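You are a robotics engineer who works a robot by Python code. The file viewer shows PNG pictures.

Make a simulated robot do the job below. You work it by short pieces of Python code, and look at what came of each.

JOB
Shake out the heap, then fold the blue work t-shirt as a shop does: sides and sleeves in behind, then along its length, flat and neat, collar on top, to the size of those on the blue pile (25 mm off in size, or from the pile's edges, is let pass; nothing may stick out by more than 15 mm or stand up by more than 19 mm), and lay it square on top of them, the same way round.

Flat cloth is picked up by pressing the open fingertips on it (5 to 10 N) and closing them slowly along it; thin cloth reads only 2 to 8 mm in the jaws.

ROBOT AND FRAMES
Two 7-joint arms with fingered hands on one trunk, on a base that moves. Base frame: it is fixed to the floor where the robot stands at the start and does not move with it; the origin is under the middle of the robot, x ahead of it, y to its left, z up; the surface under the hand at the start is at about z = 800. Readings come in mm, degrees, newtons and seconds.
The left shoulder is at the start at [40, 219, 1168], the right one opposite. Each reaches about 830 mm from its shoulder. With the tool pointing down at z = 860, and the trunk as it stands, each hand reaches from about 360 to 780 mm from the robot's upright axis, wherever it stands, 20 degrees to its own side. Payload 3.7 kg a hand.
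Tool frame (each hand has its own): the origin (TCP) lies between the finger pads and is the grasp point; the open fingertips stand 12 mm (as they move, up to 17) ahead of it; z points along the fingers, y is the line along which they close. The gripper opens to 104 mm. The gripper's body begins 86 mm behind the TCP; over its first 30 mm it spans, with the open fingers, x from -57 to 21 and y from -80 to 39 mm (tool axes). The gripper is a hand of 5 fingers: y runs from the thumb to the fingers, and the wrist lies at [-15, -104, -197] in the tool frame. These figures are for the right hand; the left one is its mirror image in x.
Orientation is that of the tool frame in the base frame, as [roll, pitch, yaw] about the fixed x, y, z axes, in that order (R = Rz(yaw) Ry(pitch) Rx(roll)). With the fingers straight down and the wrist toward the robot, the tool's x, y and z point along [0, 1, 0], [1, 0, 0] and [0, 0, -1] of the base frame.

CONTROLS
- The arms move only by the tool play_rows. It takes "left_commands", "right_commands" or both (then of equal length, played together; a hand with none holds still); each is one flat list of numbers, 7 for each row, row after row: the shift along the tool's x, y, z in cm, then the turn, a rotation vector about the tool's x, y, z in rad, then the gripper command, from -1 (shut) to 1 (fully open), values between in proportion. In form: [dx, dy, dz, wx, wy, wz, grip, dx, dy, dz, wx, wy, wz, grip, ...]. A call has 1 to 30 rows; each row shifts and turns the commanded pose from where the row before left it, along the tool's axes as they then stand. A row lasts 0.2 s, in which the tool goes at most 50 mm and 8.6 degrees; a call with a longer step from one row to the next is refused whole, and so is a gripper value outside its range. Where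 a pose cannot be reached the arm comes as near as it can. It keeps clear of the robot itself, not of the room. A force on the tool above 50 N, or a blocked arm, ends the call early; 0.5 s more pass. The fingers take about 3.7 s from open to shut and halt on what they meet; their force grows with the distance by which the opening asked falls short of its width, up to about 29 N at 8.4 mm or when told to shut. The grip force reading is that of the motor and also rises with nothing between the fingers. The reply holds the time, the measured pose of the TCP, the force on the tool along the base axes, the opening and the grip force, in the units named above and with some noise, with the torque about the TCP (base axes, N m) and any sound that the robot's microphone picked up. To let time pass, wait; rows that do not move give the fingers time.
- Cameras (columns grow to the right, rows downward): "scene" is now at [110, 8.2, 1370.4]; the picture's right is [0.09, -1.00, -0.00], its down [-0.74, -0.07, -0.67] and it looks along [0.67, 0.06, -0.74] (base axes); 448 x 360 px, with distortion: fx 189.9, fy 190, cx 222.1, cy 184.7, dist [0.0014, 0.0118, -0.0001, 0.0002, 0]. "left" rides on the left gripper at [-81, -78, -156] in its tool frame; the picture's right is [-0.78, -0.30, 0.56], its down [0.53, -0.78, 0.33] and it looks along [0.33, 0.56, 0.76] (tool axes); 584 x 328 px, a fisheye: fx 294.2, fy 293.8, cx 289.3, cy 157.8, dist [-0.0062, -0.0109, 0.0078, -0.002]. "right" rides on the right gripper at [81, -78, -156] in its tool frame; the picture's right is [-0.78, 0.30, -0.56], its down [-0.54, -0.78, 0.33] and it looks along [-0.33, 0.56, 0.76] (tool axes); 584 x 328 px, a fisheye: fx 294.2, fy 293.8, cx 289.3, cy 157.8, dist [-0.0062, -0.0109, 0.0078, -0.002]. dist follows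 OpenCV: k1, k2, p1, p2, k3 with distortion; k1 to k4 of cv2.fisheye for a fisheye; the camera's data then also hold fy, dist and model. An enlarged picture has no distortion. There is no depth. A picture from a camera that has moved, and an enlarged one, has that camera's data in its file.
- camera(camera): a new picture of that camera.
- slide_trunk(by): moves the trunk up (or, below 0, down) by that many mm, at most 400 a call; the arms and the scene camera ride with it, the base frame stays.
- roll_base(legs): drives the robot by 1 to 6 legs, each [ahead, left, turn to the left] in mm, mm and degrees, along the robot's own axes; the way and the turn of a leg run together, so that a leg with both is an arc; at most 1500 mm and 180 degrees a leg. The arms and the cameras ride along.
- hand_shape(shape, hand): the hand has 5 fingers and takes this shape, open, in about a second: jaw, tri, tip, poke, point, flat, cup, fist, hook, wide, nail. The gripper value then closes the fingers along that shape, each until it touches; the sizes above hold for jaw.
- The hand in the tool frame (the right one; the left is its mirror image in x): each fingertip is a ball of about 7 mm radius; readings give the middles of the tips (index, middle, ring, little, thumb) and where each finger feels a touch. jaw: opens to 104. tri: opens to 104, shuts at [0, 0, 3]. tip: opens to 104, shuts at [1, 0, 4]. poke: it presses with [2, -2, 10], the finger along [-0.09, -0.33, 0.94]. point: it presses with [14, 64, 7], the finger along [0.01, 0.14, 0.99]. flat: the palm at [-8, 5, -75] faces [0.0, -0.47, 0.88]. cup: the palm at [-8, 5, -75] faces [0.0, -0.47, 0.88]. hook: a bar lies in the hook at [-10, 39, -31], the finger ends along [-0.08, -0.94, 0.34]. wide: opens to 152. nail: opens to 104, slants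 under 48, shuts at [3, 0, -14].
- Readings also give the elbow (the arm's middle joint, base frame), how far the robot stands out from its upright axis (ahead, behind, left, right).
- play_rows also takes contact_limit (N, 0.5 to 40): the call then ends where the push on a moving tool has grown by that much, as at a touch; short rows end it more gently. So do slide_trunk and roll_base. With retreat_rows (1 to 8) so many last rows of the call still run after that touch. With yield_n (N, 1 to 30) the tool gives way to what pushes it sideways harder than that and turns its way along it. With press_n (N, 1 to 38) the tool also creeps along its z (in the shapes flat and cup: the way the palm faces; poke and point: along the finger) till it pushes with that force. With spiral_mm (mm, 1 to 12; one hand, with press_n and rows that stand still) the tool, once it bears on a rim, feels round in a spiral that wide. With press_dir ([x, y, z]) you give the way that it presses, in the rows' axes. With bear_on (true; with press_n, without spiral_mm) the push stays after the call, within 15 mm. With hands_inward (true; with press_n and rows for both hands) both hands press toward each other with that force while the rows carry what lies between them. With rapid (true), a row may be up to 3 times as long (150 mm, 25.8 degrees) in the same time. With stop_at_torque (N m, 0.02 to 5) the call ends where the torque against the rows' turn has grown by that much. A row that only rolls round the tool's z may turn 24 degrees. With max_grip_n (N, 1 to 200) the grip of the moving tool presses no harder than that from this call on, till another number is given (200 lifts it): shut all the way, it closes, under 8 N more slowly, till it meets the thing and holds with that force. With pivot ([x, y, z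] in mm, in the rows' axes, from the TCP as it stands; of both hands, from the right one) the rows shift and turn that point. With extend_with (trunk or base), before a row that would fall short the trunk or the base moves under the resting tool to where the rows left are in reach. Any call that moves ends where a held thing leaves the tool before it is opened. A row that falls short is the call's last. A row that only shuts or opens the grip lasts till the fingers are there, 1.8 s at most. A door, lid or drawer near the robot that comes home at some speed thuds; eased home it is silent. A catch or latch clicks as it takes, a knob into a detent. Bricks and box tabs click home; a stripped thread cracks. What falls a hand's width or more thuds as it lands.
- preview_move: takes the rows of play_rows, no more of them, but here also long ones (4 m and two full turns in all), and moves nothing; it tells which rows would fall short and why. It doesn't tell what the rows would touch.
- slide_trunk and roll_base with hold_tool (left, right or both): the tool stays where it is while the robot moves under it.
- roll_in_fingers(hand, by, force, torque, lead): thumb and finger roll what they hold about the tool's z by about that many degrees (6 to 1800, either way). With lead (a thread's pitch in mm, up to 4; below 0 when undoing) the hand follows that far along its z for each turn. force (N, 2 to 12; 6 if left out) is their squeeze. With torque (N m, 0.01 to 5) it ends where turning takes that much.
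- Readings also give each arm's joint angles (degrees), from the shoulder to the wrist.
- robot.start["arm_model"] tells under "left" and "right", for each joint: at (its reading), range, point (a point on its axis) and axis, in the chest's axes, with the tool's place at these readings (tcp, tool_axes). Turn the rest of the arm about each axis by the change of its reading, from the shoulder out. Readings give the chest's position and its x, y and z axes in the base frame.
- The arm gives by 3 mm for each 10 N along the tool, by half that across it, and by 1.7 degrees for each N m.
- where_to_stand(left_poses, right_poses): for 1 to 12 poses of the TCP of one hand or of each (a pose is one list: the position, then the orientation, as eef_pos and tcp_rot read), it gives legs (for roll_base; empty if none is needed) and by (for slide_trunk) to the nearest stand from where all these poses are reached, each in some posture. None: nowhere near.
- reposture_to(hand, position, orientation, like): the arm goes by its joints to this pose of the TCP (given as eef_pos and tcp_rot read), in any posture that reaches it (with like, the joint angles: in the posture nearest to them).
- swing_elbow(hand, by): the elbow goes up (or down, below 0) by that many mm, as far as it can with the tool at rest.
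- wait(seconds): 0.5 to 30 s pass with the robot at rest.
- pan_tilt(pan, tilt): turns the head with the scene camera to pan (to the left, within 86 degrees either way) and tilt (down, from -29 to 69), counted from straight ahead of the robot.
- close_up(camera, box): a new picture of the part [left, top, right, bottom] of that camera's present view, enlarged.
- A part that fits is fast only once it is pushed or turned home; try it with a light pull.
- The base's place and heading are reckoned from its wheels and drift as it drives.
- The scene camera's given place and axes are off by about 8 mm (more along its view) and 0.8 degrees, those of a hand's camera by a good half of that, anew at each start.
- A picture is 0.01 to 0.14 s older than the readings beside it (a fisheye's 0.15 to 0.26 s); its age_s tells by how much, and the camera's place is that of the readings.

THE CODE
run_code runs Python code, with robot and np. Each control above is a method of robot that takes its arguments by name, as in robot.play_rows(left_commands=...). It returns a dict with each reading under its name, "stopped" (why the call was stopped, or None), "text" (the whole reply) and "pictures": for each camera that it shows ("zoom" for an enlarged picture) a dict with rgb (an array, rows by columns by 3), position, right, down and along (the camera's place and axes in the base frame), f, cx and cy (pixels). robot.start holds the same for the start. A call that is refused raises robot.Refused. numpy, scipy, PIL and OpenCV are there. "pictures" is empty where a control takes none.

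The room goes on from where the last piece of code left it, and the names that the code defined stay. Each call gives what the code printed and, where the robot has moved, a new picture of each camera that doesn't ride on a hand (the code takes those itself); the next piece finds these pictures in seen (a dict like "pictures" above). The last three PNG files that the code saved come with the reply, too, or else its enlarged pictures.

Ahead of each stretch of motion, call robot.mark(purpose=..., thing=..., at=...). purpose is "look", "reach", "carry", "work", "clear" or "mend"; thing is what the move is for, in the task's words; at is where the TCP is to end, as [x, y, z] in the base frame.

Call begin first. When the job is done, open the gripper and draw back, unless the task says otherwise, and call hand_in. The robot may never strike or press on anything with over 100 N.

Request:
begin()

```text
The code runs in /workdir/runs/start0.
time: 0.0
left_eef_pos: [537.4, 240.9, 1027.7]
left_tcp_rot: [-179.6, 0.2, 89.8]
left_force: [0.0, 0.0, 0.0]
left_moment: [0.0, 0.0, 0.0]
left_opening: 103.6
left_grasp_force: 0.0
left_shape: jaw
left_fingertips: [[-5.9, 58.0, 3.0], [10.8, 59.3, 4.4], [28.0, 59.6, -0.4], [43.0, 57.0, -19.2], [-0.7, -59.2, 1.4]]
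left_joint angles: [48.3, 16.9, -7.0, 106.6, 20.1, -115.1, 12.5]
left_elbow: [280.0, 309.0, 981.1]
right_eef_pos: [593.4, -153.2, 1068.5]
right_tcp_rot: [179.6, -0.3, 90.1]
right_force: [0.0, 0.0, 0.0]
right_moment: [0.0, 0.0, 0.0]
right_opening: 103.7
right_grasp_force: 0.1
right_shape: jaw
right_fingertips: [[5.5, 58.6, 2.7], [-11.5, 58.6, 3.6], [-27.7, 58.2, -0.4], [-42.6, 56.9, -19.1], [0.0, -58.9, 1.8]]
right_joint angles: [81.1, 31.8, -57.9, 90.7, -127.9, 92.6, -133.3]
right_elbow: [316.9, -371.9, 1135.9]
trunk travel left (down, up): [-405.0, 66.0]
robot x, y, heading: [-3.0, -2.5, 0.1]
stands out: [670.0, 340.0, 370.0, 450.0]
chest position: [3.5, 0.1, 1167.8]
chest axes: [[1.0, 0.0, -0.0029], [0.0, 1.0, 0.0], [0.0029, 0.0, 1.0]]
head pan, tilt: [5.4, 47.5]
at 0 s; pictures: scene
```

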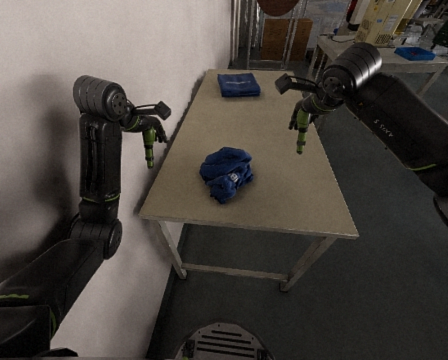

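```python
import numpy as np, cv2, json
from PIL import Image
print({k:(v if k not in('pictures','text','arm_model') else '...') for k,v in robot.start.items()})
print(robot.start['arm_model'])
p=robot.start['pictures']['scene']
print({k:v for k,v in p.items() if k!='rgb'})
Image.fromarray(p['rgb']).resize((1344,1080),Image.LANCZOS).save('s0.png')
r=robot.close_up(camera='scene',box=[180,130,280,215])
z=r['pictures']['zoom']; print({k:v for k,v in z.items() if k!='rgb'}, z['rgb'].shape)
Image.fromarray(z['rgb']).save('z0.png')
r=robot.close_up(camera='scene',box=[200,55,280,115])
z=r['pictures']['zoom']; print({k:v for k,v in z.items() if k!='rgb'}, z['rgb'].shape)
Image.fromarray(z['rgb']).save('z1.png')
```

```text
{'stopped': None, 'text': '...', 'time': 0.0, 'left_eef_pos': [537.4, 240.9, 1027.7], 'left_tcp_rot': [-179.6, 0.2, 89.8], 'left_force': [0.0, 0.0, 0.0], 'left_moment': [0.0, 0.0, 0.0], 'left_opening': 103.6, 'left_grasp_force': 0.0, 'left_shape': 'jaw', 'left_fingertips': [[-5.9, 58.0, 3.0], [10.8, 59.3, 4.4], [28.0, 59.6, -0.4], [43.0, 57.0, -19.2], [-0.7, -59.2, 1.4]], 'left_joint angles': [48.3, 16.9, -7.0, 106.6, 20.1, -115.1, 12.5], 'left_elbow': [280.0, 309.0, 981.1], 'right_eef_pos': [593.4, -153.2, 1068.5], 'right_tcp_rot': [179.6, -0.3, 90.1], 'right_force': [0.0, 0.0, 0.0], 'right_moment': [0.0, 0.0, 0.0], 'right_opening': 103.7, 'right_grasp_force': 0.1, 'right_shape': 'jaw', 'right_fingertips': [[5.5, 58.6, 2.7], [-11.5, 58.6, 3.6], [-27.7, 58.2, -0.4], [-42.6, 56.9, -19.1], [0.0, -58.9, 1.8]], 'right_joint angles': [81.1, 31.8, -57.9, 90.7, -127.9, 92.6, -133.3], 'right_elbow': [316.9, -371.9, 1135.9], 'trunk travel left (down, up)': [-405.0, 66.0], 'robot x, y, heading': [-3.0, -2.5, 0.1], 'stands out': [670.0, 340.0, 370.0, 450.0], 'chest position':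 [3.5, 0.1, 1167.8], 'chest axes': [[1.0, 0.0, -0.0029], [0.0, 1.0, 0.0], [0.0029, 0.0, 1.0]], 'head pan, tilt': [5.4, 47.5], 'pictures': '...', 'arm_model': '...'}
{'left': {'at': [48.29, 16.88, -6.95, 106.6, 20.12, -115.06, 12.52], 'range': [[-66.0, 170.0], [-23.0, 147.0], [-147.0, 147.0], [2.0, 144.0], [-164.0, 164.0], [-115.0, 115.0], [-172.0, 172.0]], 'point': [[36.6, 150.6, 0.7], [36.6, 219.1, 0.7], [104.8, 246.7, -59.7], [277.5, 308.9, -186.2], [337.4, 295.6, -112.7], [427.3, 257.0, 60.7], [460.4, 256.7, 16.8]], 'axis': [[0.0, -1.0, 0.0], [0.6632, 0.0, 0.7484], [-0.7162, -0.2904, 0.6346], [0.1355, -0.9499, -0.2818], [-0.4515, 0.194, -0.8709], [-0.1761, -0.9763, -0.1261], [-0.6011, 0.0052, 0.7992]], 'slides': [False, False, False, False, False, False, False], 'tcp': [531.5, 240.9, -136.5], 'tool_axes': [[0.003, 1.0, -0.0043], [1.0, -0.003, -0.0009], [-0.001, -0.0043, -1.0]]}, 'right': {'at': [81.08, 31.79, -57.91, 90.72, -127.87, 92.62, -133.27], 'range': [[-66.0, 170.0], [-23.0, 147.0], [-147.0, 147.0], [2.0, 144.0], [-164.0, 164.0], [-115.0, 115.0], [-172.0, 172.0]], 'point': [[36.6, -150.6, 0.7], [36.6, -219.2, 0.7], [116.5, -269.3, -11.6], [313.5, -371.9, -31.2], [378.4, -314.2, 9.3], [480.2, -169.5, 100.6], [513.9, -169.2, 57.1]], 'axis': [[0.0, -1.0, 0.0], [-0.1522, 0.0, -0.9883], [0.8401, -0.5268, -0.1294], [-0.1477, -0.4516, 0.8799], [0.5115, 0.7266, 0.4587], [-0.5776, 0.686, -0.4425], [0.6121, 0.0053, -0.7907]], 'slides': [False, False, False, False, False, False, False], 'tcp': [587.2, -153.3, -95.2], 'tool_axes': [[-0.0026, 1.0, 0.0047], [0.9999, 0.0026, 0.013], [0.013, 0.0047, -0.9999]]}}
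{'position': array([ 110. ,    8.2, 1370.4]), 'right': array([ 9.490e-02, -9.955e-01, -3.000e-04]), 'down': array([-0.7353, -0.07  , -0.6741]), 'along': array([ 0.671 ,  0.0642, -0.7387]), 'f': 189.9, 'cx': 222.1, 'cy': 184.7, 'fy': 190.0, 'dist': array([ 0.0014,  0.0118, -0.0001,  0.0002,  0.    ]), 'model': 'radial', 'age_s': 0.046}
{'position': array([ 110. ,    8.2, 1370.4]), 'right': array([ 9.490e-02, -9.955e-01, -3.000e-04]), 'down': array([-0.7353, -0.07  , -0.6741]), 'along': array([ 0.671 ,  0.0642, -0.7387]), 'f': 801.0, 'cx': 190.6, 'cy': 230.5, 'age_s': 0.046} (358, 448, 3)
{'position': array([ 110. ,    8.2, 1370.4]), 'right': array([ 9.490e-02, -9.955e-01, -3.000e-04]), 'down': array([-0.7353, -0.07  , -0.6741]), 'along': array([ 0.671 ,  0.0642, -0.7387]), 'f': 1064.6, 'cx': 123.6, 'cy': 736.4, 'age_s': 0.046} (358, 448, 3)
at 0 s; pictures: s0.png, z0.png, z1.png
```

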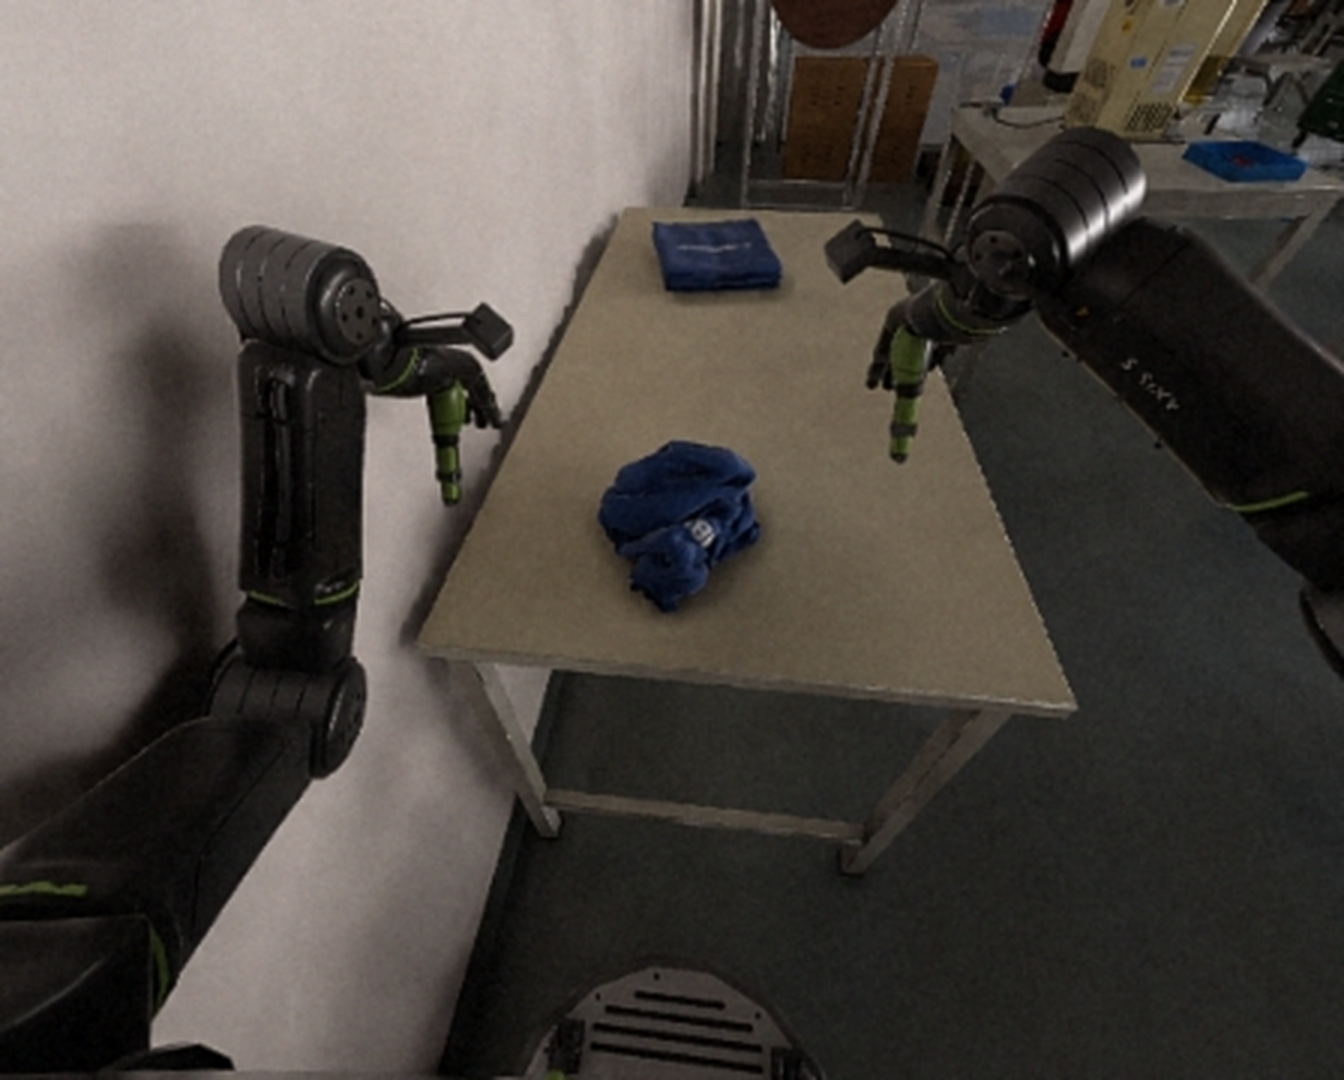

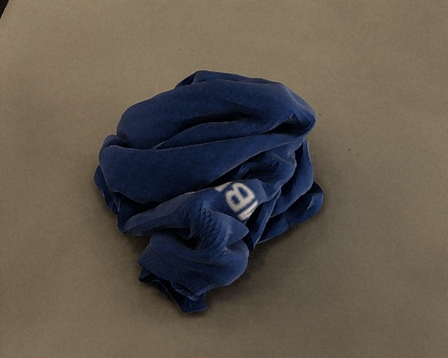

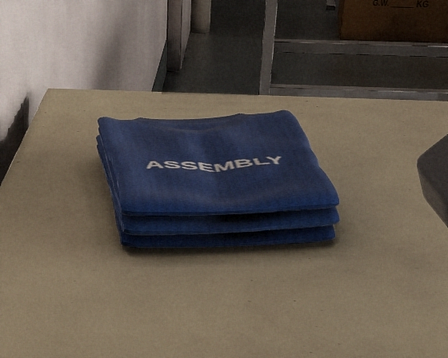

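```python
from scipy.spatial.transform import Rotation as Rot
def ray(p,u,v):
    f=p['f'];fy=p.get('fy',f)
    x=(u-p['cx'])/f;y=(v-p['cy'])/fy
    m=p.get('model')
    if m=='radial':
        K=np.array([[f,0,p['cx']],[0,fy,p['cy']],[0,0,1.]])
        x,y=cv2.undistortPoints(np.array([[[u,v]]],float),K,np.array(p['dist'],float))[0,0]
    elif m is not None:
        K=np.array([[f,0,p['cx']],[0,fy,p['cy']],[0,0,1.]])
        x,y=cv2.fisheye.undistortPoints(np.array([[[u,v]]],float),K,np.array(p['dist'],float)[:4])[0,0]
    d=np.array(p['right'])*x+np.array(p['down'])*y+np.array(p['along'])
    return np.array(p['position'],float),d/np.linalg.norm(d)
def hit(p,u,v,z=800):
    o,d=ray(p,u,v);return o+d*(z-o[2])/d[2]
def proj(p,P):
    P=np.atleast_2d(np.array(P,float))-np.array(p['position'])
    c=np.stack([P@np.array(p['right']),P@np.array(p['down']),P@np.array(p['along'])],1)
    f=p['f'];fy=p.get('fy',f);m=p.get('model')
    x=c[:,0]/c[:,2];y=c[:,1]/c[:,2]
    if m=='radial':
        k1,k2,p1,p2,k3=p['dist'];r2=x*x+y*y;s=1+k1*r2+k2*r2**2+k3*r2**3
        x,y=x*s+2*p1*x*y+p2*(r2+2*x*x),y*s+p1*(r2+2*y*y)+2*p2*x*y
    elif m is not None:
        k=p['dist'];r=np.hypot(c[:,0],c[:,1])+1e-9;t=np.arctan2(r,c[:,2]);td=t*(1+k[0]*t**2+k[1]*t**4+k[2]*t**6+k[3]*t**8)
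        x=c[:,0]/r*td;y=c[:,1]/r*td
    out=np.stack([x*f+p['cx'],y*fy+p['cy']],1)
    if m is None or m=='radial': out[c[:,2]<=1]=-1e4
    return out
np.set_printoptions(precision=1,suppress=True,linewidth=150)
p=robot.start['pictures']['scene']
for n,(u,v) in dict(NL=(418,645),NR=(1076,707),FL=(624,208),FR=(878,213),heap=(680,530)).items():
    print(n,hit(p,u/3-.33,v/3-.33))
for n,(u,v) in dict(a=(98,119),b=(290,111),c=(339,203),d=(120,214)).items():
    print(n,hit(z,u,v,850),hit(z,u,v,860))
print(hit(z,124,248),hit(z,335,240))
for c in('left','right'):
    r=robot.camera(camera=c);q=r['pictures'][c];print({k:v for k,v in q.items() if k!='rgb'})
    Image.fromarray(q['rgb']).resize((1168,656),Image.LANCZOS).save(c+'.png')
```

```text
NL [456.7 338.  800. ]
NR [ 447.9 -405.1  800. ]
FL [2034.4  324.1  800. ]
FR [2055.7 -434.5  800. ]
heap [677.5  44.5 800. ]
a [1748.8  200.8  850. ] [1717.3  197.1  860. ]
b [1807.2  -68.1  850. ] [1774.5  -66.7  860. ]
c [1483.8 -124.4  850. ] [1457.4 -121.8  860. ]
d [1425.9  138.2  850. ] [1400.6  135.7  860. ]
[1449.3  135.6  800. ] [1497.8 -127.3  800. ]
{'position': array([ 460.4,  160.2, 1184.1]), 'right': array([-0.3, -0.8, -0.6]), 'down': array([-0.8,  0.5, -0.3]), 'along': array([ 0.6,  0.3, -0.8]), 'f': 294.2, 'cx': 289.3, 'cy': 157.8, 'fy': 293.8, 'dist': array([-0., -0.,  0., -0.]), 'model': 'fisheye', 'age_s': 0.178}
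{'position': array([ 514.4,  -72.9, 1224.9]), 'right': array([ 0.3, -0.8,  0.6]), 'down': array([-0.8, -0.5, -0.3]), 'along': array([ 0.6, -0.3, -0.8]), 'f': 294.2, 'cx': 289.3, 'cy': 157.8, 'fy': 293.8, 'dist': array([-0., -0.,  0., -0.]), 'model': 'fisheye', 'age_s': 0.212}
at 0 s; pictures: left.png, right.png
```

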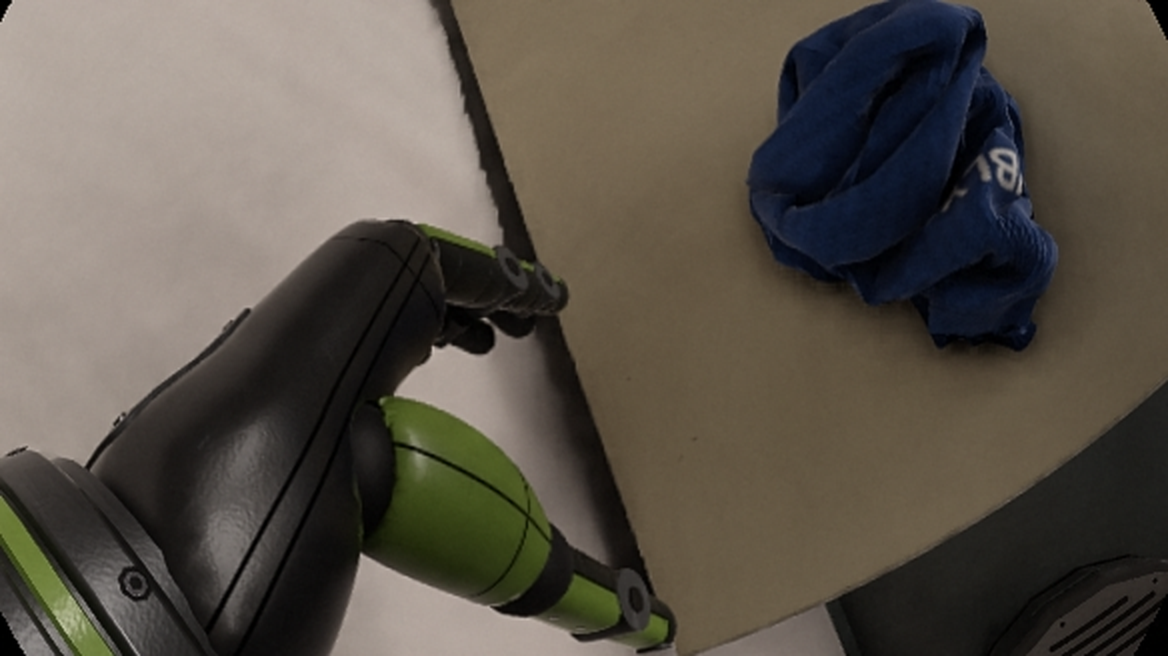

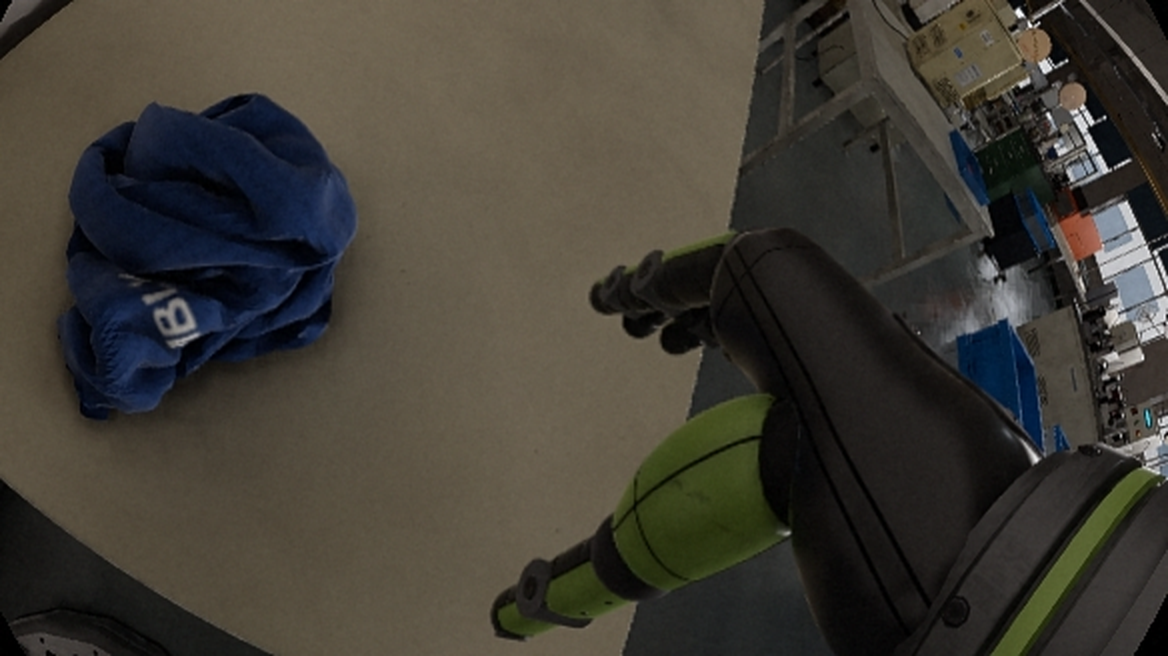

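```python
import time
def bright(a,g=0.6):
    return (255*(a/255.)**g).astype(np.uint8)
def zoom(cam,box,name=None,s=2,g=0.65):
    r=robot.close_up(camera=cam,box=[int(b) for b in box]);z=r['pictures']['zoom']
    if name:
        im=Image.fromarray(bright(z['rgb'],g));im.resize((int(im.width*s),int(im.height*s)),Image.LANCZOS).save(name)
    return z
zl=zoom('left',[360,0,545,185],'a.png')
zr=zoom('right',[15,35,195,220],'b.png')
zs=zoom('scene',[192,140,262,208],'c.png')
print(zl['rgb'].shape)
```

```text
(584, 584, 3)
at 0 s; pictures: a.png, b.png, c.png
```

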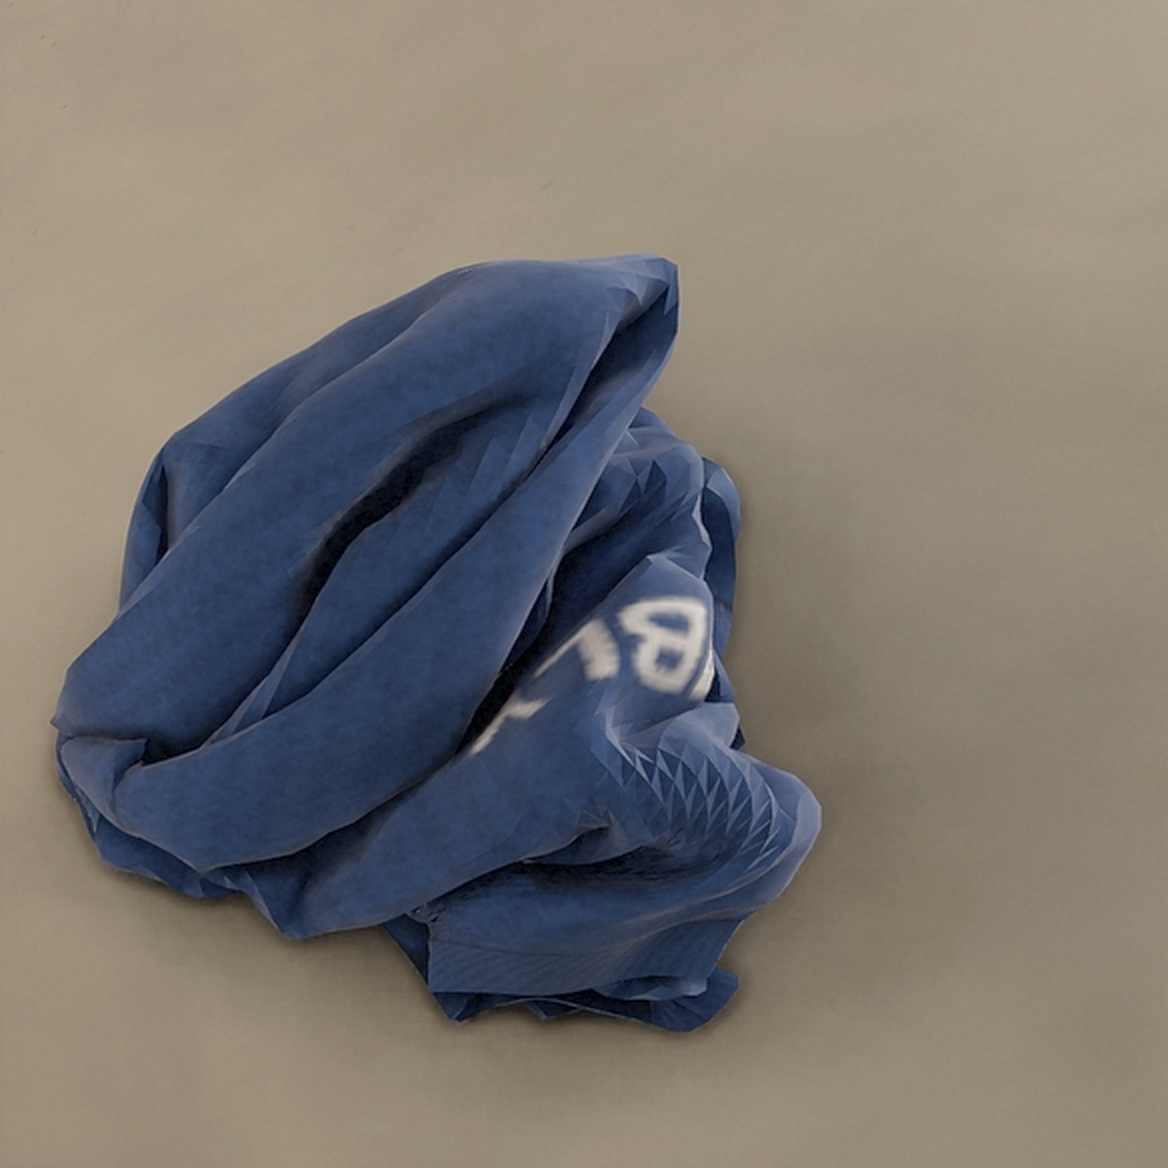

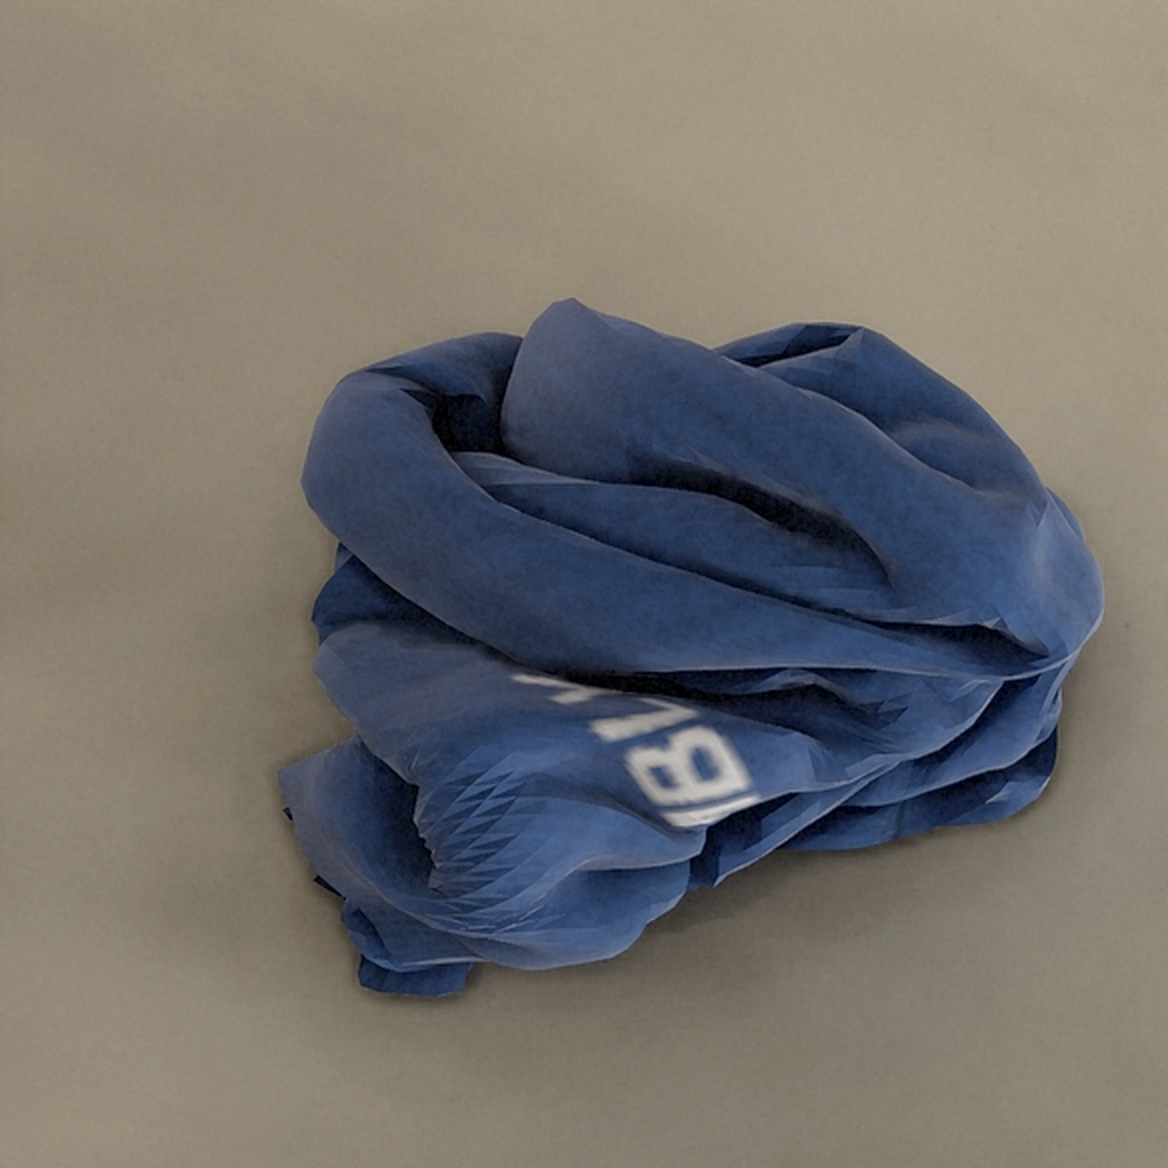

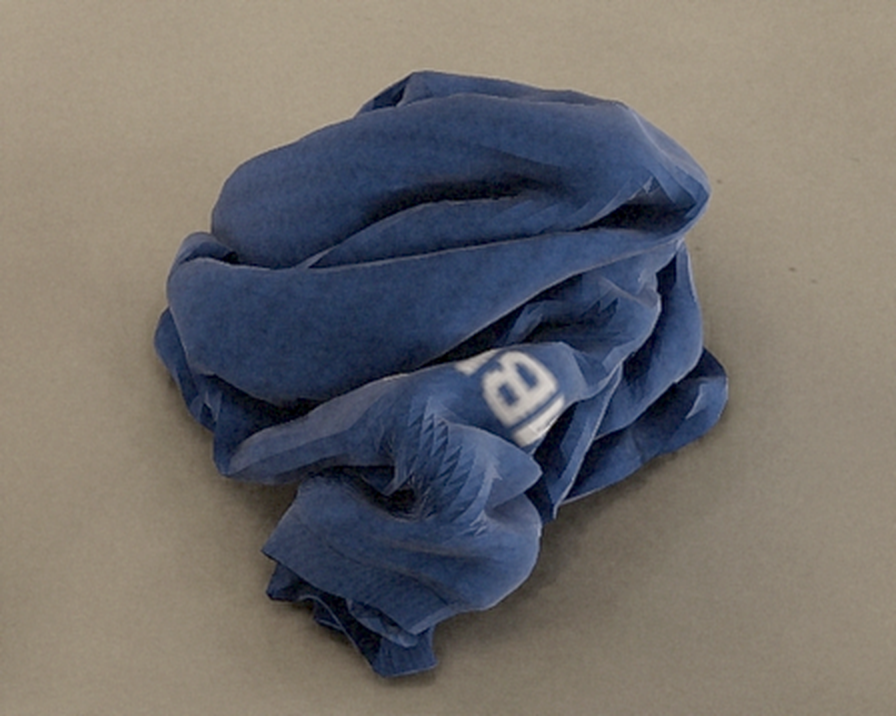

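```python
def tri(*obs):
    A=np.zeros((3,3));b=np.zeros(3);R=[]
    for p,u,v in obs:
        o,d=ray(p,u,v);M=np.eye(3)-np.outer(d,d);A+=M;b+=M@o;R.append((o,M))
    X=np.linalg.solve(A,b)
    return X,[round(float(np.linalg.norm(M@(X-o))),1) for o,M in R]
def Z(p,u,v,s=2): return (p,(u+.5)/s-.5,(v+.5)/s-.5)
print('collar corner',tri(Z(zl,428,990),Z(zr,280,772),Z(zs,262,550)))
print('B',tri(Z(zl,668,645),Z(zr,688,775),Z(zs,520,385)))
print('fold tip',tri(Z(zl,295,937),Z(zr,316,665),Z(zs,226,476)))
print('low tip',tri(Z(zl,700,1030),Z(zr,362,987),Z(zs,385,677)))
print('collar r',tri(Z(zl,705,985),Z(zr,400,970),Z(zs,418,635)))
print('bulge',tri(Z(zl,820,815),Z(zr,620,955),Z(zs,535,565)))
p=robot.start['pictures']['scene']
for n,(u,v,zz) in dict(rackfoot=(745,210,0),legNL=(548,835,0),legNR=(850,872,0),bar=(700,815,150),basefront=(665,968,250),wallfloor=(440,1075,0),wallfloor2=(555,675,0),wf3=(690,200,0),t2leg=(925,240,0)).items():
    print(n,hit(p,u/3-.33,v/3-.33,zz))
print(robot.preview_move.__doc__)
zz=zoom('scene',[130,200,370,360],'a.png',s=2.5,g=0.45)
```

```text
collar corner (array([564.2, 102.3, 822.4]), [3.5, 2.5, 2.3])
B (array([599.6,  13.6, 878.4]), [3.6, 2.6, 1.8])
fold tip (array([598.5, 121.2, 820.7]), [3.3, 1.9, 3.3])
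low tip (array([522.9,  53.3, 808.5]), [4.0, 3.5, 1.6])
collar r (array([530.9,  45.5, 821.2]), [5.0, 2.6, 4.6])
bulge (array([554.3,   4.1, 836.1]), [4.3, 3.0, 2.0])
rackfoot [4770.8 -111.3    0. ]
legNL [482.3 313.4   0. ]
legNR [ 471.6 -352.7    0. ]
bar [508.4 -20.7 150. ]
basefront [238.   24.4 250. ]
wallfloor [ 80.3 409.    0. ]
wallfloor2 [884.5 390.6   0. ]
wf3 [4959.1  300.4    0. ]
t2leg [ 4278.5 -1280.1     0. ]
None
at 0 s; pictures: a.png
```

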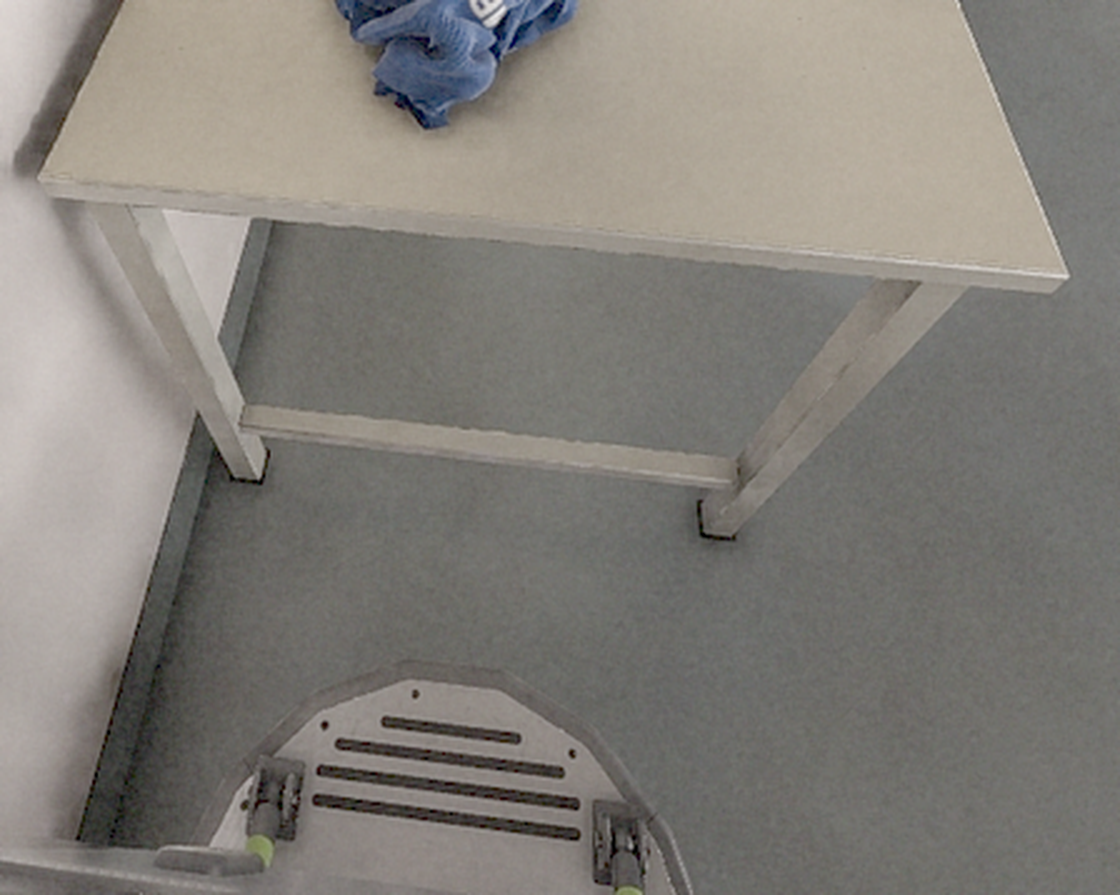

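```python
from scipy.spatial.transform import Slerp
from scipy.interpolate import CubicSpline, PchipInterpolator
ST={k:v for k,v in robot.start.items() if k not in('pictures','text')}
GR={'left':1.0,'right':1.0}
def upd(r):
    for k,v in r.items():
        if k not in('pictures','text'): ST[k]=v
    return r
def pose(h): return np.array(ST[h+'_eef_pos'],float),Rot.from_euler('xyz',ST[h+'_tcp_rot'],degrees=True)
R0=Rot.from_matrix(np.array([[0,1,0],[1,0,0],[0,0,-1.]]).T)
def ori(yaw=0,tilt=0,roll=0):
    # yaw: heading of the hand (wrist->fingers); tilt: fingers raised forward from straight down; roll: about the heading axis
    return Rot.from_euler('z',yaw,degrees=True)*Rot.from_euler('x',roll,degrees=True)*Rot.from_euler('y',-tilt,degrees=True)*R0
def eul(R): return [float(a) for a in R.as_euler('xyz',degrees=True)]
def g_of(mm): return float(np.clip(mm/52.-1,-1,1))
def sample(h,wps,n,ts=None,start=None,lin=False):
    p0,r0=start if start is not None else pose(h)
    P=[p0];Rs=[r0];G=[GR[h]]
    for w in wps:
        P.append(np.array(w[0],float) if w[0] is not None else P[-1])
        Rs.append(w[1] if len(w)>1 and w[1] is not None else Rs[-1])
        G.append(w[2] if len(w)>2 and w[2] is not None else G[-1])
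    P=np.array(P)
    if ts is None: ts=segt(P,Rs)
    t=np.linspace(0,ts[-1],n+1)
    pp=(np.stack([np.interp(t,ts,P[:,i]) for i in range(3)],1) if lin or len(P)==2 else PchipInterpolator(ts,P)(t))
    rr=Slerp(ts,Rot.concatenate(Rs))(np.clip(t,0,ts[-1]));gg=np.interp(t,ts,G)
    return pp,rr,gg
def segl(P,Rs): return np.array([max(np.linalg.norm(P[i+1]-P[i])/45,np.degrees((Rs[i].inv()*Rs[i+1]).magnitude())/7.5,1e-2) for i in range(len(P)-1)])
def segt(P,Rs): return np.r_[0,np.cumsum(segl(P,Rs))]
def torows(pp,rr,gg):
    rows=[]
    for i in range(len(pp)-1):
        d=rr[i].inv().apply(pp[i+1]-pp[i])/10;w=(rr[i].inv()*rr[i+1]).as_rotvec()
        rows.append([*d,*w,float(np.clip(gg[i+1],-1,1))])
    return np.array(rows)
def plan(left=None,right=None,step=45,rot=7.5,lin=False,nmin=1):
    W={h:w for h,w in(('left',left),('right',right)) if w}
    L={}
    for h,w in W.items():
        p0,r0=pose(h);P=[p0];Rs=[r0]
        for x in w:
            P.append(np.array(x[0],float) if x[0] is not None else P[-1]);Rs.append(x[1] if len(x)>1 and x[1] is not None else Rs[-1])
        L[h]=segl(np.array(P),Rs)
    if len(L)==2 and len(L['left'])==len(L['right']):
        m=np.maximum(L['left'],L['right']);L={h:m for h in L}
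    for n in range(nmin,400):
        out={};ok=True
        for h,w in W.items():
            s=sample(h,w,n,ts=np.r_[0,np.cumsum(L[h])],lin=lin);rows=torows(*s);out[h]=(rows,s)
            if np.linalg.norm(rows[:,:3],axis=1).max()*10>step or np.degrees(np.linalg.norm(rows[:,3:6],axis=1).max())>rot: ok=False;break
        if ok: return out
def show(r=None):
    s=''
    for h in('left','right'):
        s+=f"{h[0].upper()} p={np.array(ST[h+'_eef_pos'])} rot={np.array(ST[h+'_tcp_rot'])} F={np.array(ST[h+'_force'])} open={ST[h+'_opening']} gf={ST[h+'_grasp_force']} elbow={np.array(ST[h+'_elbow'])}\n   q={np.array(ST[h+'_joint angles'])}\n"
    s+=f"t={ST['time']} base={ST['robot x, y, heading']} chest={ST['chest position']} out={ST['stands out']} head={ST['head pan, tilt']} stopped={ST.get('stopped')}"
    print(s)
def play(out,**kw):
    n=len(next(iter(out.values()))[0]);r=None
    k=int(np.ceil(n/30));b=np.linspace(0,n,k+1).round().astype(int)
    for i in range(k):
        a={h+'_commands':[float(x) for x in v[0][b[i]:b[i+1]].ravel()] for h,v in out.items()}
        r=upd(robot.play_rows(**a,**kw))
        for h,v in out.items(): GR[h]=float(v[0][b[i+1]-1,6])
        if r['stopped']: print('STOPPED',r['stopped']);break
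    return r
def go(left=None,right=None,step=45,rot=7.5,lin=False,nmin=1,**kw):
    return play(plan(left,right,step,rot,lin,nmin),**kw)
def prev(left=None,right=None,step=100,rot=20,lin=False):
    out=plan(left,right,step,rot,lin)
    r=robot.preview_move(**{h+'_commands':[float(x) for x in v[0].ravel()] for h,v in out.items()})
    print(len(next(iter(out.values()))[0]),'rows:',r['text']);return r
r=prev(left=[([540,75,880],ori(-15)),([540,75,812],ori(-15)),([540,60,1100],ori(-15,20)),([560,30,1620],ori(-30,90))])
print(r.keys())
```

```text
15 rows: every row is in reach
left fingertips at the last pose, as now bent (base frame): [[558.0, 24.0, 1679.0], [567.0, 38.0, 1680.0], [572.0, 55.0, 1681.0], [563.0, 78.0, 1678.0], [560.0, 30.0, 1562.0]]
dict_keys(['stopped', 'text', 'every row is in reach', 'left fingertips at the last pose, as now bent (base frame)', 'pictures'])
at 0 s; pictures: scene
```

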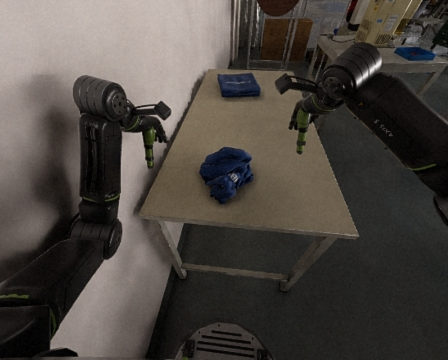

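```python
robot.mark(purpose='look',thing='floor beside the table',at=ST['left_eef_pos'])
r=upd(robot.pan_tilt(pan=-65,tilt=50))
print(r['text'][:200])
def snap(cam='scene',name=None,s=2.5,g=0.65):
    p=robot.camera(camera=cam)['pictures'][cam]
    if name:
        im=Image.fromarray(bright(p['rgb'],g));im.resize((int(im.width*s),int(im.height*s)),Image.LANCZOS).save(name)
    return p
p1=snap('scene','a.png',2,0.55)
```

```text
time: 1.8
left_eef_pos: [537.6, 240.8, 1027.6]
left_tcp_rot: [-179.5, 0.2, 89.8]
left_force: [0.2, -0.1, 0.1]
left_moment: [0.02, 0.03, 0.0]
left_opening: 103.6
left_grasp_force: 0.1
left_shape: jaw
l
at 2 s; pictures: scene, a.png
```

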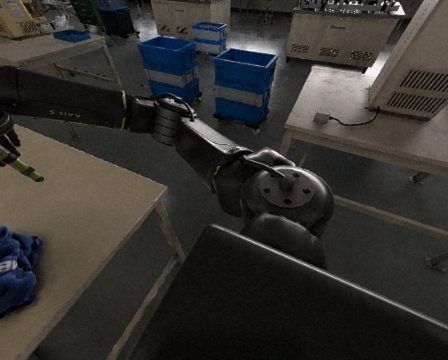

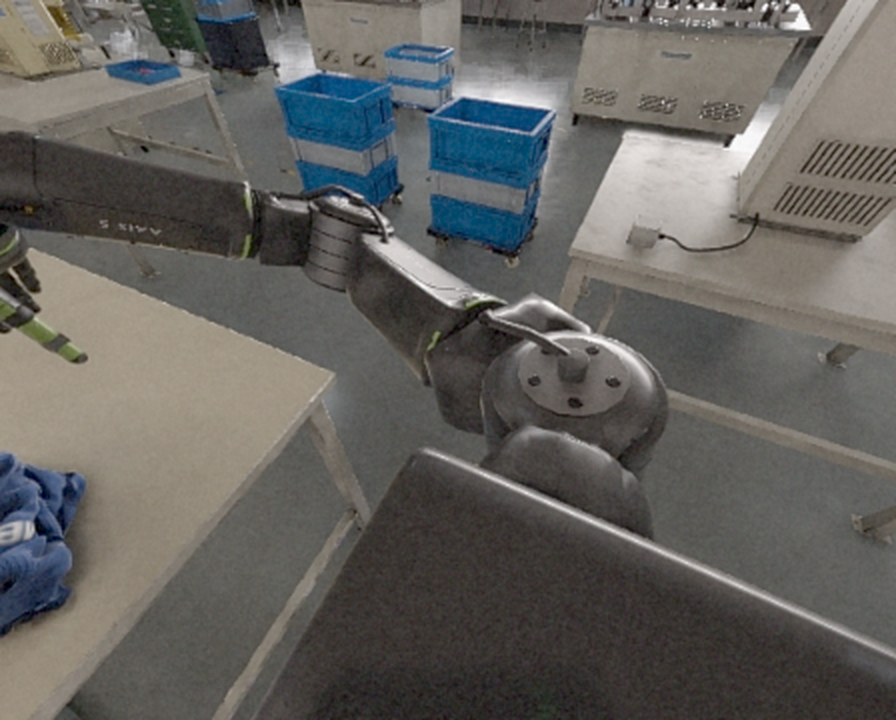

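```python
def H(p,u,v,z,s=2.5): return hit(p,(u+.5)/s-.5,(v+.5)/s-.5,z)
for n,(u,v,zz) in dict(t2corner=(572,248,800),t2c750=(572,248,750),t2c900=(572,248,900),t2edge=(895,325,800),t2far=(626,132,800),bar=(670,397,150),bar2=(895,462,150),foot=(862,530,0),foot2=(826,362,0),crate1=(512,266,0),crate1b=(432,240,0),crate2=(398,203,0),mycorner=(334,373,800),myedge=(35,250,800),t3leg=(150,275,0)).items():
    print(n,H(p1,u,v,zz,2))
zz=zoom('scene',[250,90,448,290],'a.png',s=2.5,g=0.5)
```

```text
t2corner [  131.5 -1030.6   800. ]
t2c750 [  137.9 -1114.8   750. ]
t2c900 [ 118.8 -862.1  900. ]
t2edge [ -548.4 -1021.1   800. ]
t2far [  126.7 -1949.6   800. ]
bar [ -374.4 -1249.2   150. ]
bar2 [-1075.5 -1280.6   150. ]
foot [-1053.1 -1072.7     0. ]
foot2 [-1068.8 -1921.6     0. ]
crate1 [  518.5 -2029.4     0. ]
crate1b [ 1085.5 -2079.5     0. ]
crate2 [ 1532.9 -2417.7     0. ]
mycorner [ 448.5 -407.   800. ]
myedge [1377.5 -419.9  800. ]
t3leg [ 2409.8 -1030.7     0. ]
at 2 s; pictures: a.png
```

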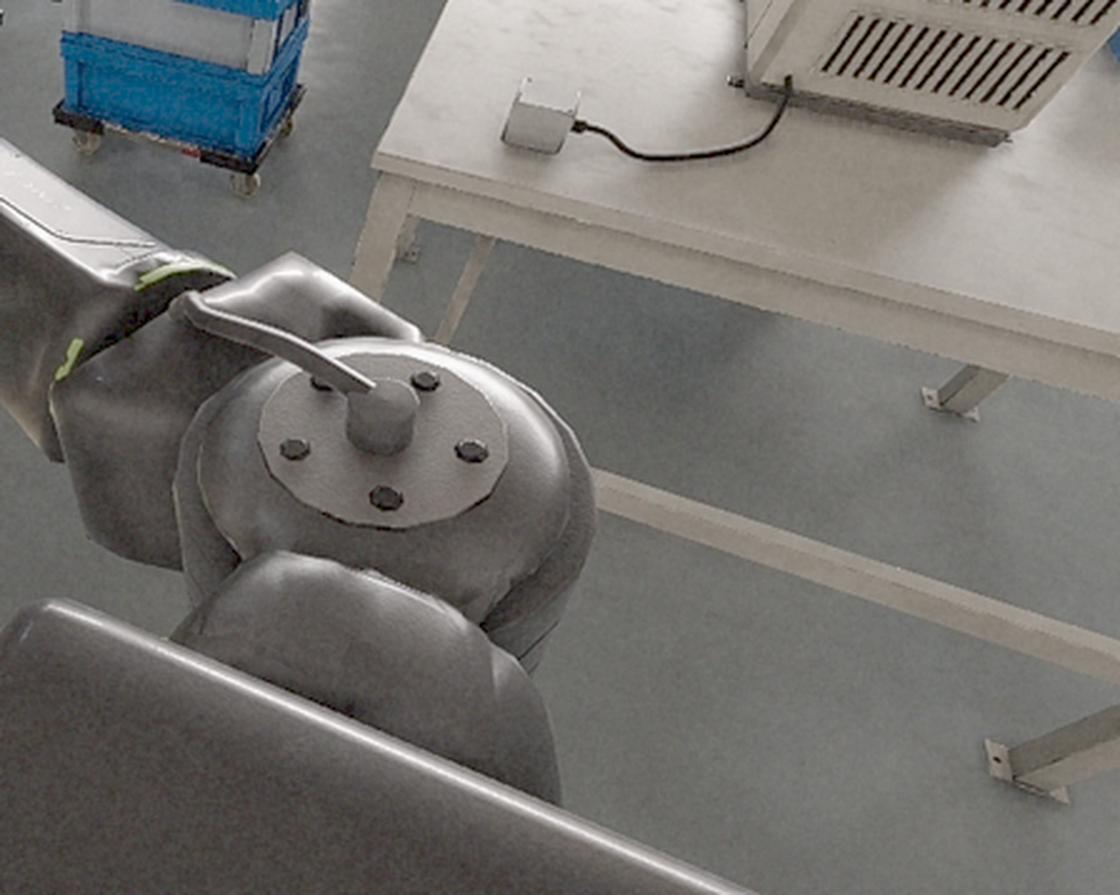

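```python
a=zoom('left',[470,240,584,328],'a.png',s=1.6,g=0.45)
b=zoom('right',[0,260,100,328],'b.png',s=1.6,g=0.45)
p=robot.start['pictures']['scene']
for zz_ in(200,250,300,350):
    print(zz_,[hit(p,u,v,zz_)[:2] for u,v in[(221,322),(200,329),(186,342),(177,357),(245,328),(262,341),(274,358)]])
r=robot.where_to_stand(left_poses=[[545,70,812]+eul(ori(90))],right_poses=[[1780,170,870]+eul(ori(90))]);print(r['text'])
r=robot.where_to_stand(left_poses=[[1750,170,870]+eul(ori(40,20))],right_poses=[[1800,-50,870]+eul(ori(40,20))]);print(r['text'])
r=robot.where_to_stand(left_poses=[[900,250,815]+eul(ori(90,20))],right_poses=[[1300,250,815]+eul(ori(90,20))]);print(r['text'])
```

```text
200 [array([244.9,  27. ]), array([207.6, 127. ]), array([153.8, 184.5]), array([ 99.7, 213.4]), array([232.5, -93.1]), array([ 191.7, -173.9]), array([ 138.6, -224.7])]
250 [array([239.1,  26.2]), array([203.4, 121.9]), array([151.9, 176.9]), array([100.2, 204.6]), array([227.3, -88.8]), array([ 188.2, -166.1]), array([ 137.3, -214.7])]
300 [array([233.3,  25.4]), array([199.3, 116.9]), array([150. , 169.4]), array([100.6, 195.9]), array([222.1, -84.4]), array([ 184.7, -158.3]), array([ 136.1, -204.8])]
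350 [array([227.6,  24.6]), array([195.1, 111.8]), array([148.1, 161.9]), array([101. , 187.1]), array([216.8, -80.1]), array([ 181.2, -150.5]), array([ 134.9, -194.8])]
legs: [[1200.0, -375.0, 0.0], [0.0, 0.0, 90.0]]
by: 0.0
legs: None
by: None
legs: [[975.0, -375.0, 0.0], [0.0, 0.0, 90.0]]
by: 0.0
at 2 s; pictures: scene, a.png, b.png
```

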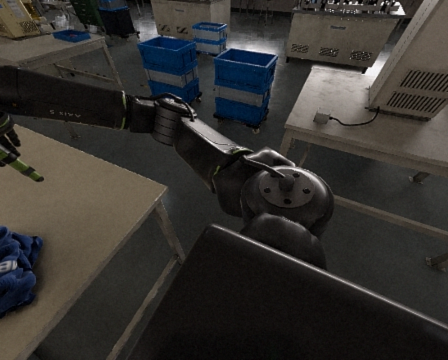

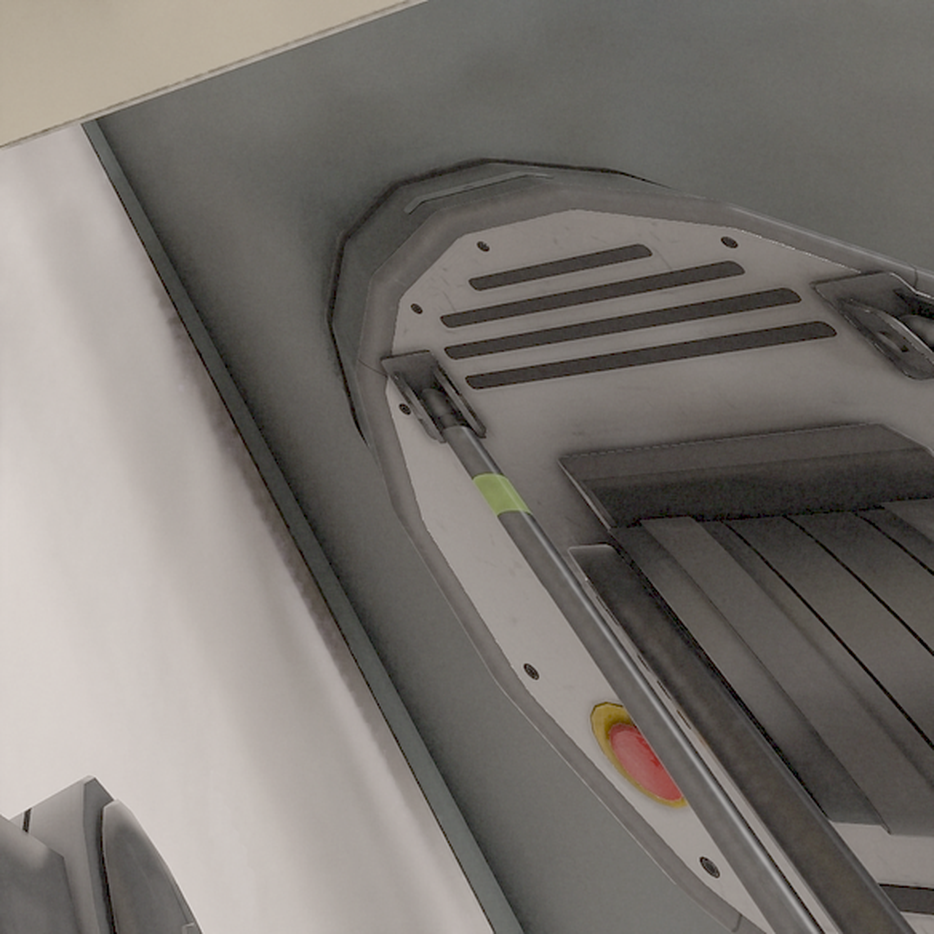

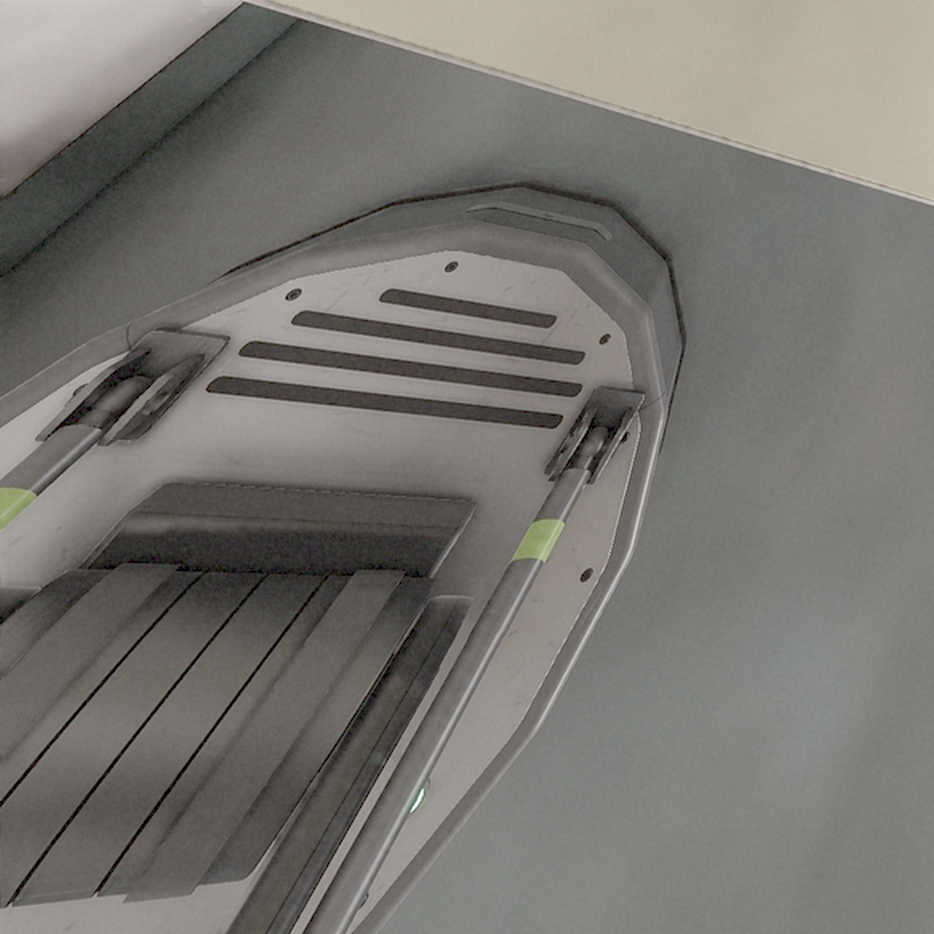

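```python
s=1.6
print('screw FL',tri(Z(a,483,246,s),Z(b,451,267,s)), tri(Z(a,729,242,s),Z(b,604,339,s)))
print('screw',tri(Z(a,415,308,s),Z(b,293,295,s)))
print('screw',tri(Z(a,483,246,s),Z(b,451,267,s)))
print('ringL',tri(Z(a,500,493,s),Z(b,8,508,s)))
print('slot1',tri(Z(a,472,284,s),Z(b,381,295,s)),tri(Z(a,650,250,s),Z(b,555,321,s)))
print('col foot',tri(Z(a,560,458,s),Z(b,160,486,s)),tri(Z(a,878,423,s),Z(b,475,498,s)))
for u,v in[(370,440),(400,520),(490,680),(650,870),(735,925)]: print('rimL',H(a,u,v,270,s))
for u,v in[(662,450),(635,555),(540,740),(365,930)]: print('rimR',H(b,u,v,270,s))
for u,v in[(328,320),(340,240),(395,185),(485,158),(600,168)]: print('low',H(a,u,v,60,s))
```

```text
screw FL (array([212.7,  39.2, 233.5]), [6.1, 6.1]) (array([ 180.8, -123.2,  233.1]), [6.9, 6.9])
screw (array([175.4, 129.6, 227.6]), [5.4, 5.4])
screw (array([212.7,  39.2, 233.5]), [6.1, 6.1])
ringL (array([ 64.9, 164.9, 274.4]), [6.7, 6.7])
slot1 (array([188.4,  71.1, 239.9]), [5.7, 5.7]) (array([186.8, -71.8, 233.1]), [7.7, 7.7])
col foot (array([ 69.2, 104.2, 247.9]), [5.5, 5.5]) (array([  68.4, -102.4,  238.3]), [8.1, 8.1])
rimL [ 97.6 238.8 270. ]
rimL [ 44.7 254.3 270. ]
rimL [-47.6 259.  270. ]
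rimL [-133.9  229.3  270. ]
rimL [-153.   199.1  270. ]
rimR [ 131.4 -227.7  270. ]
rimR [  64.3 -254.   270. ]
rimR [ -37.4 -256.7  270. ]
rimR [-117.2 -206.7  270. ]
low [123.7 221.4  60. ]
low [196.5 150.7  60. ]
low [236.   52.6  60. ]
low [238.4 -51.8  60. ]
low [ 203.  -137.8   60. ]
at 2 s; pictures: none, as the robot has not moved
```

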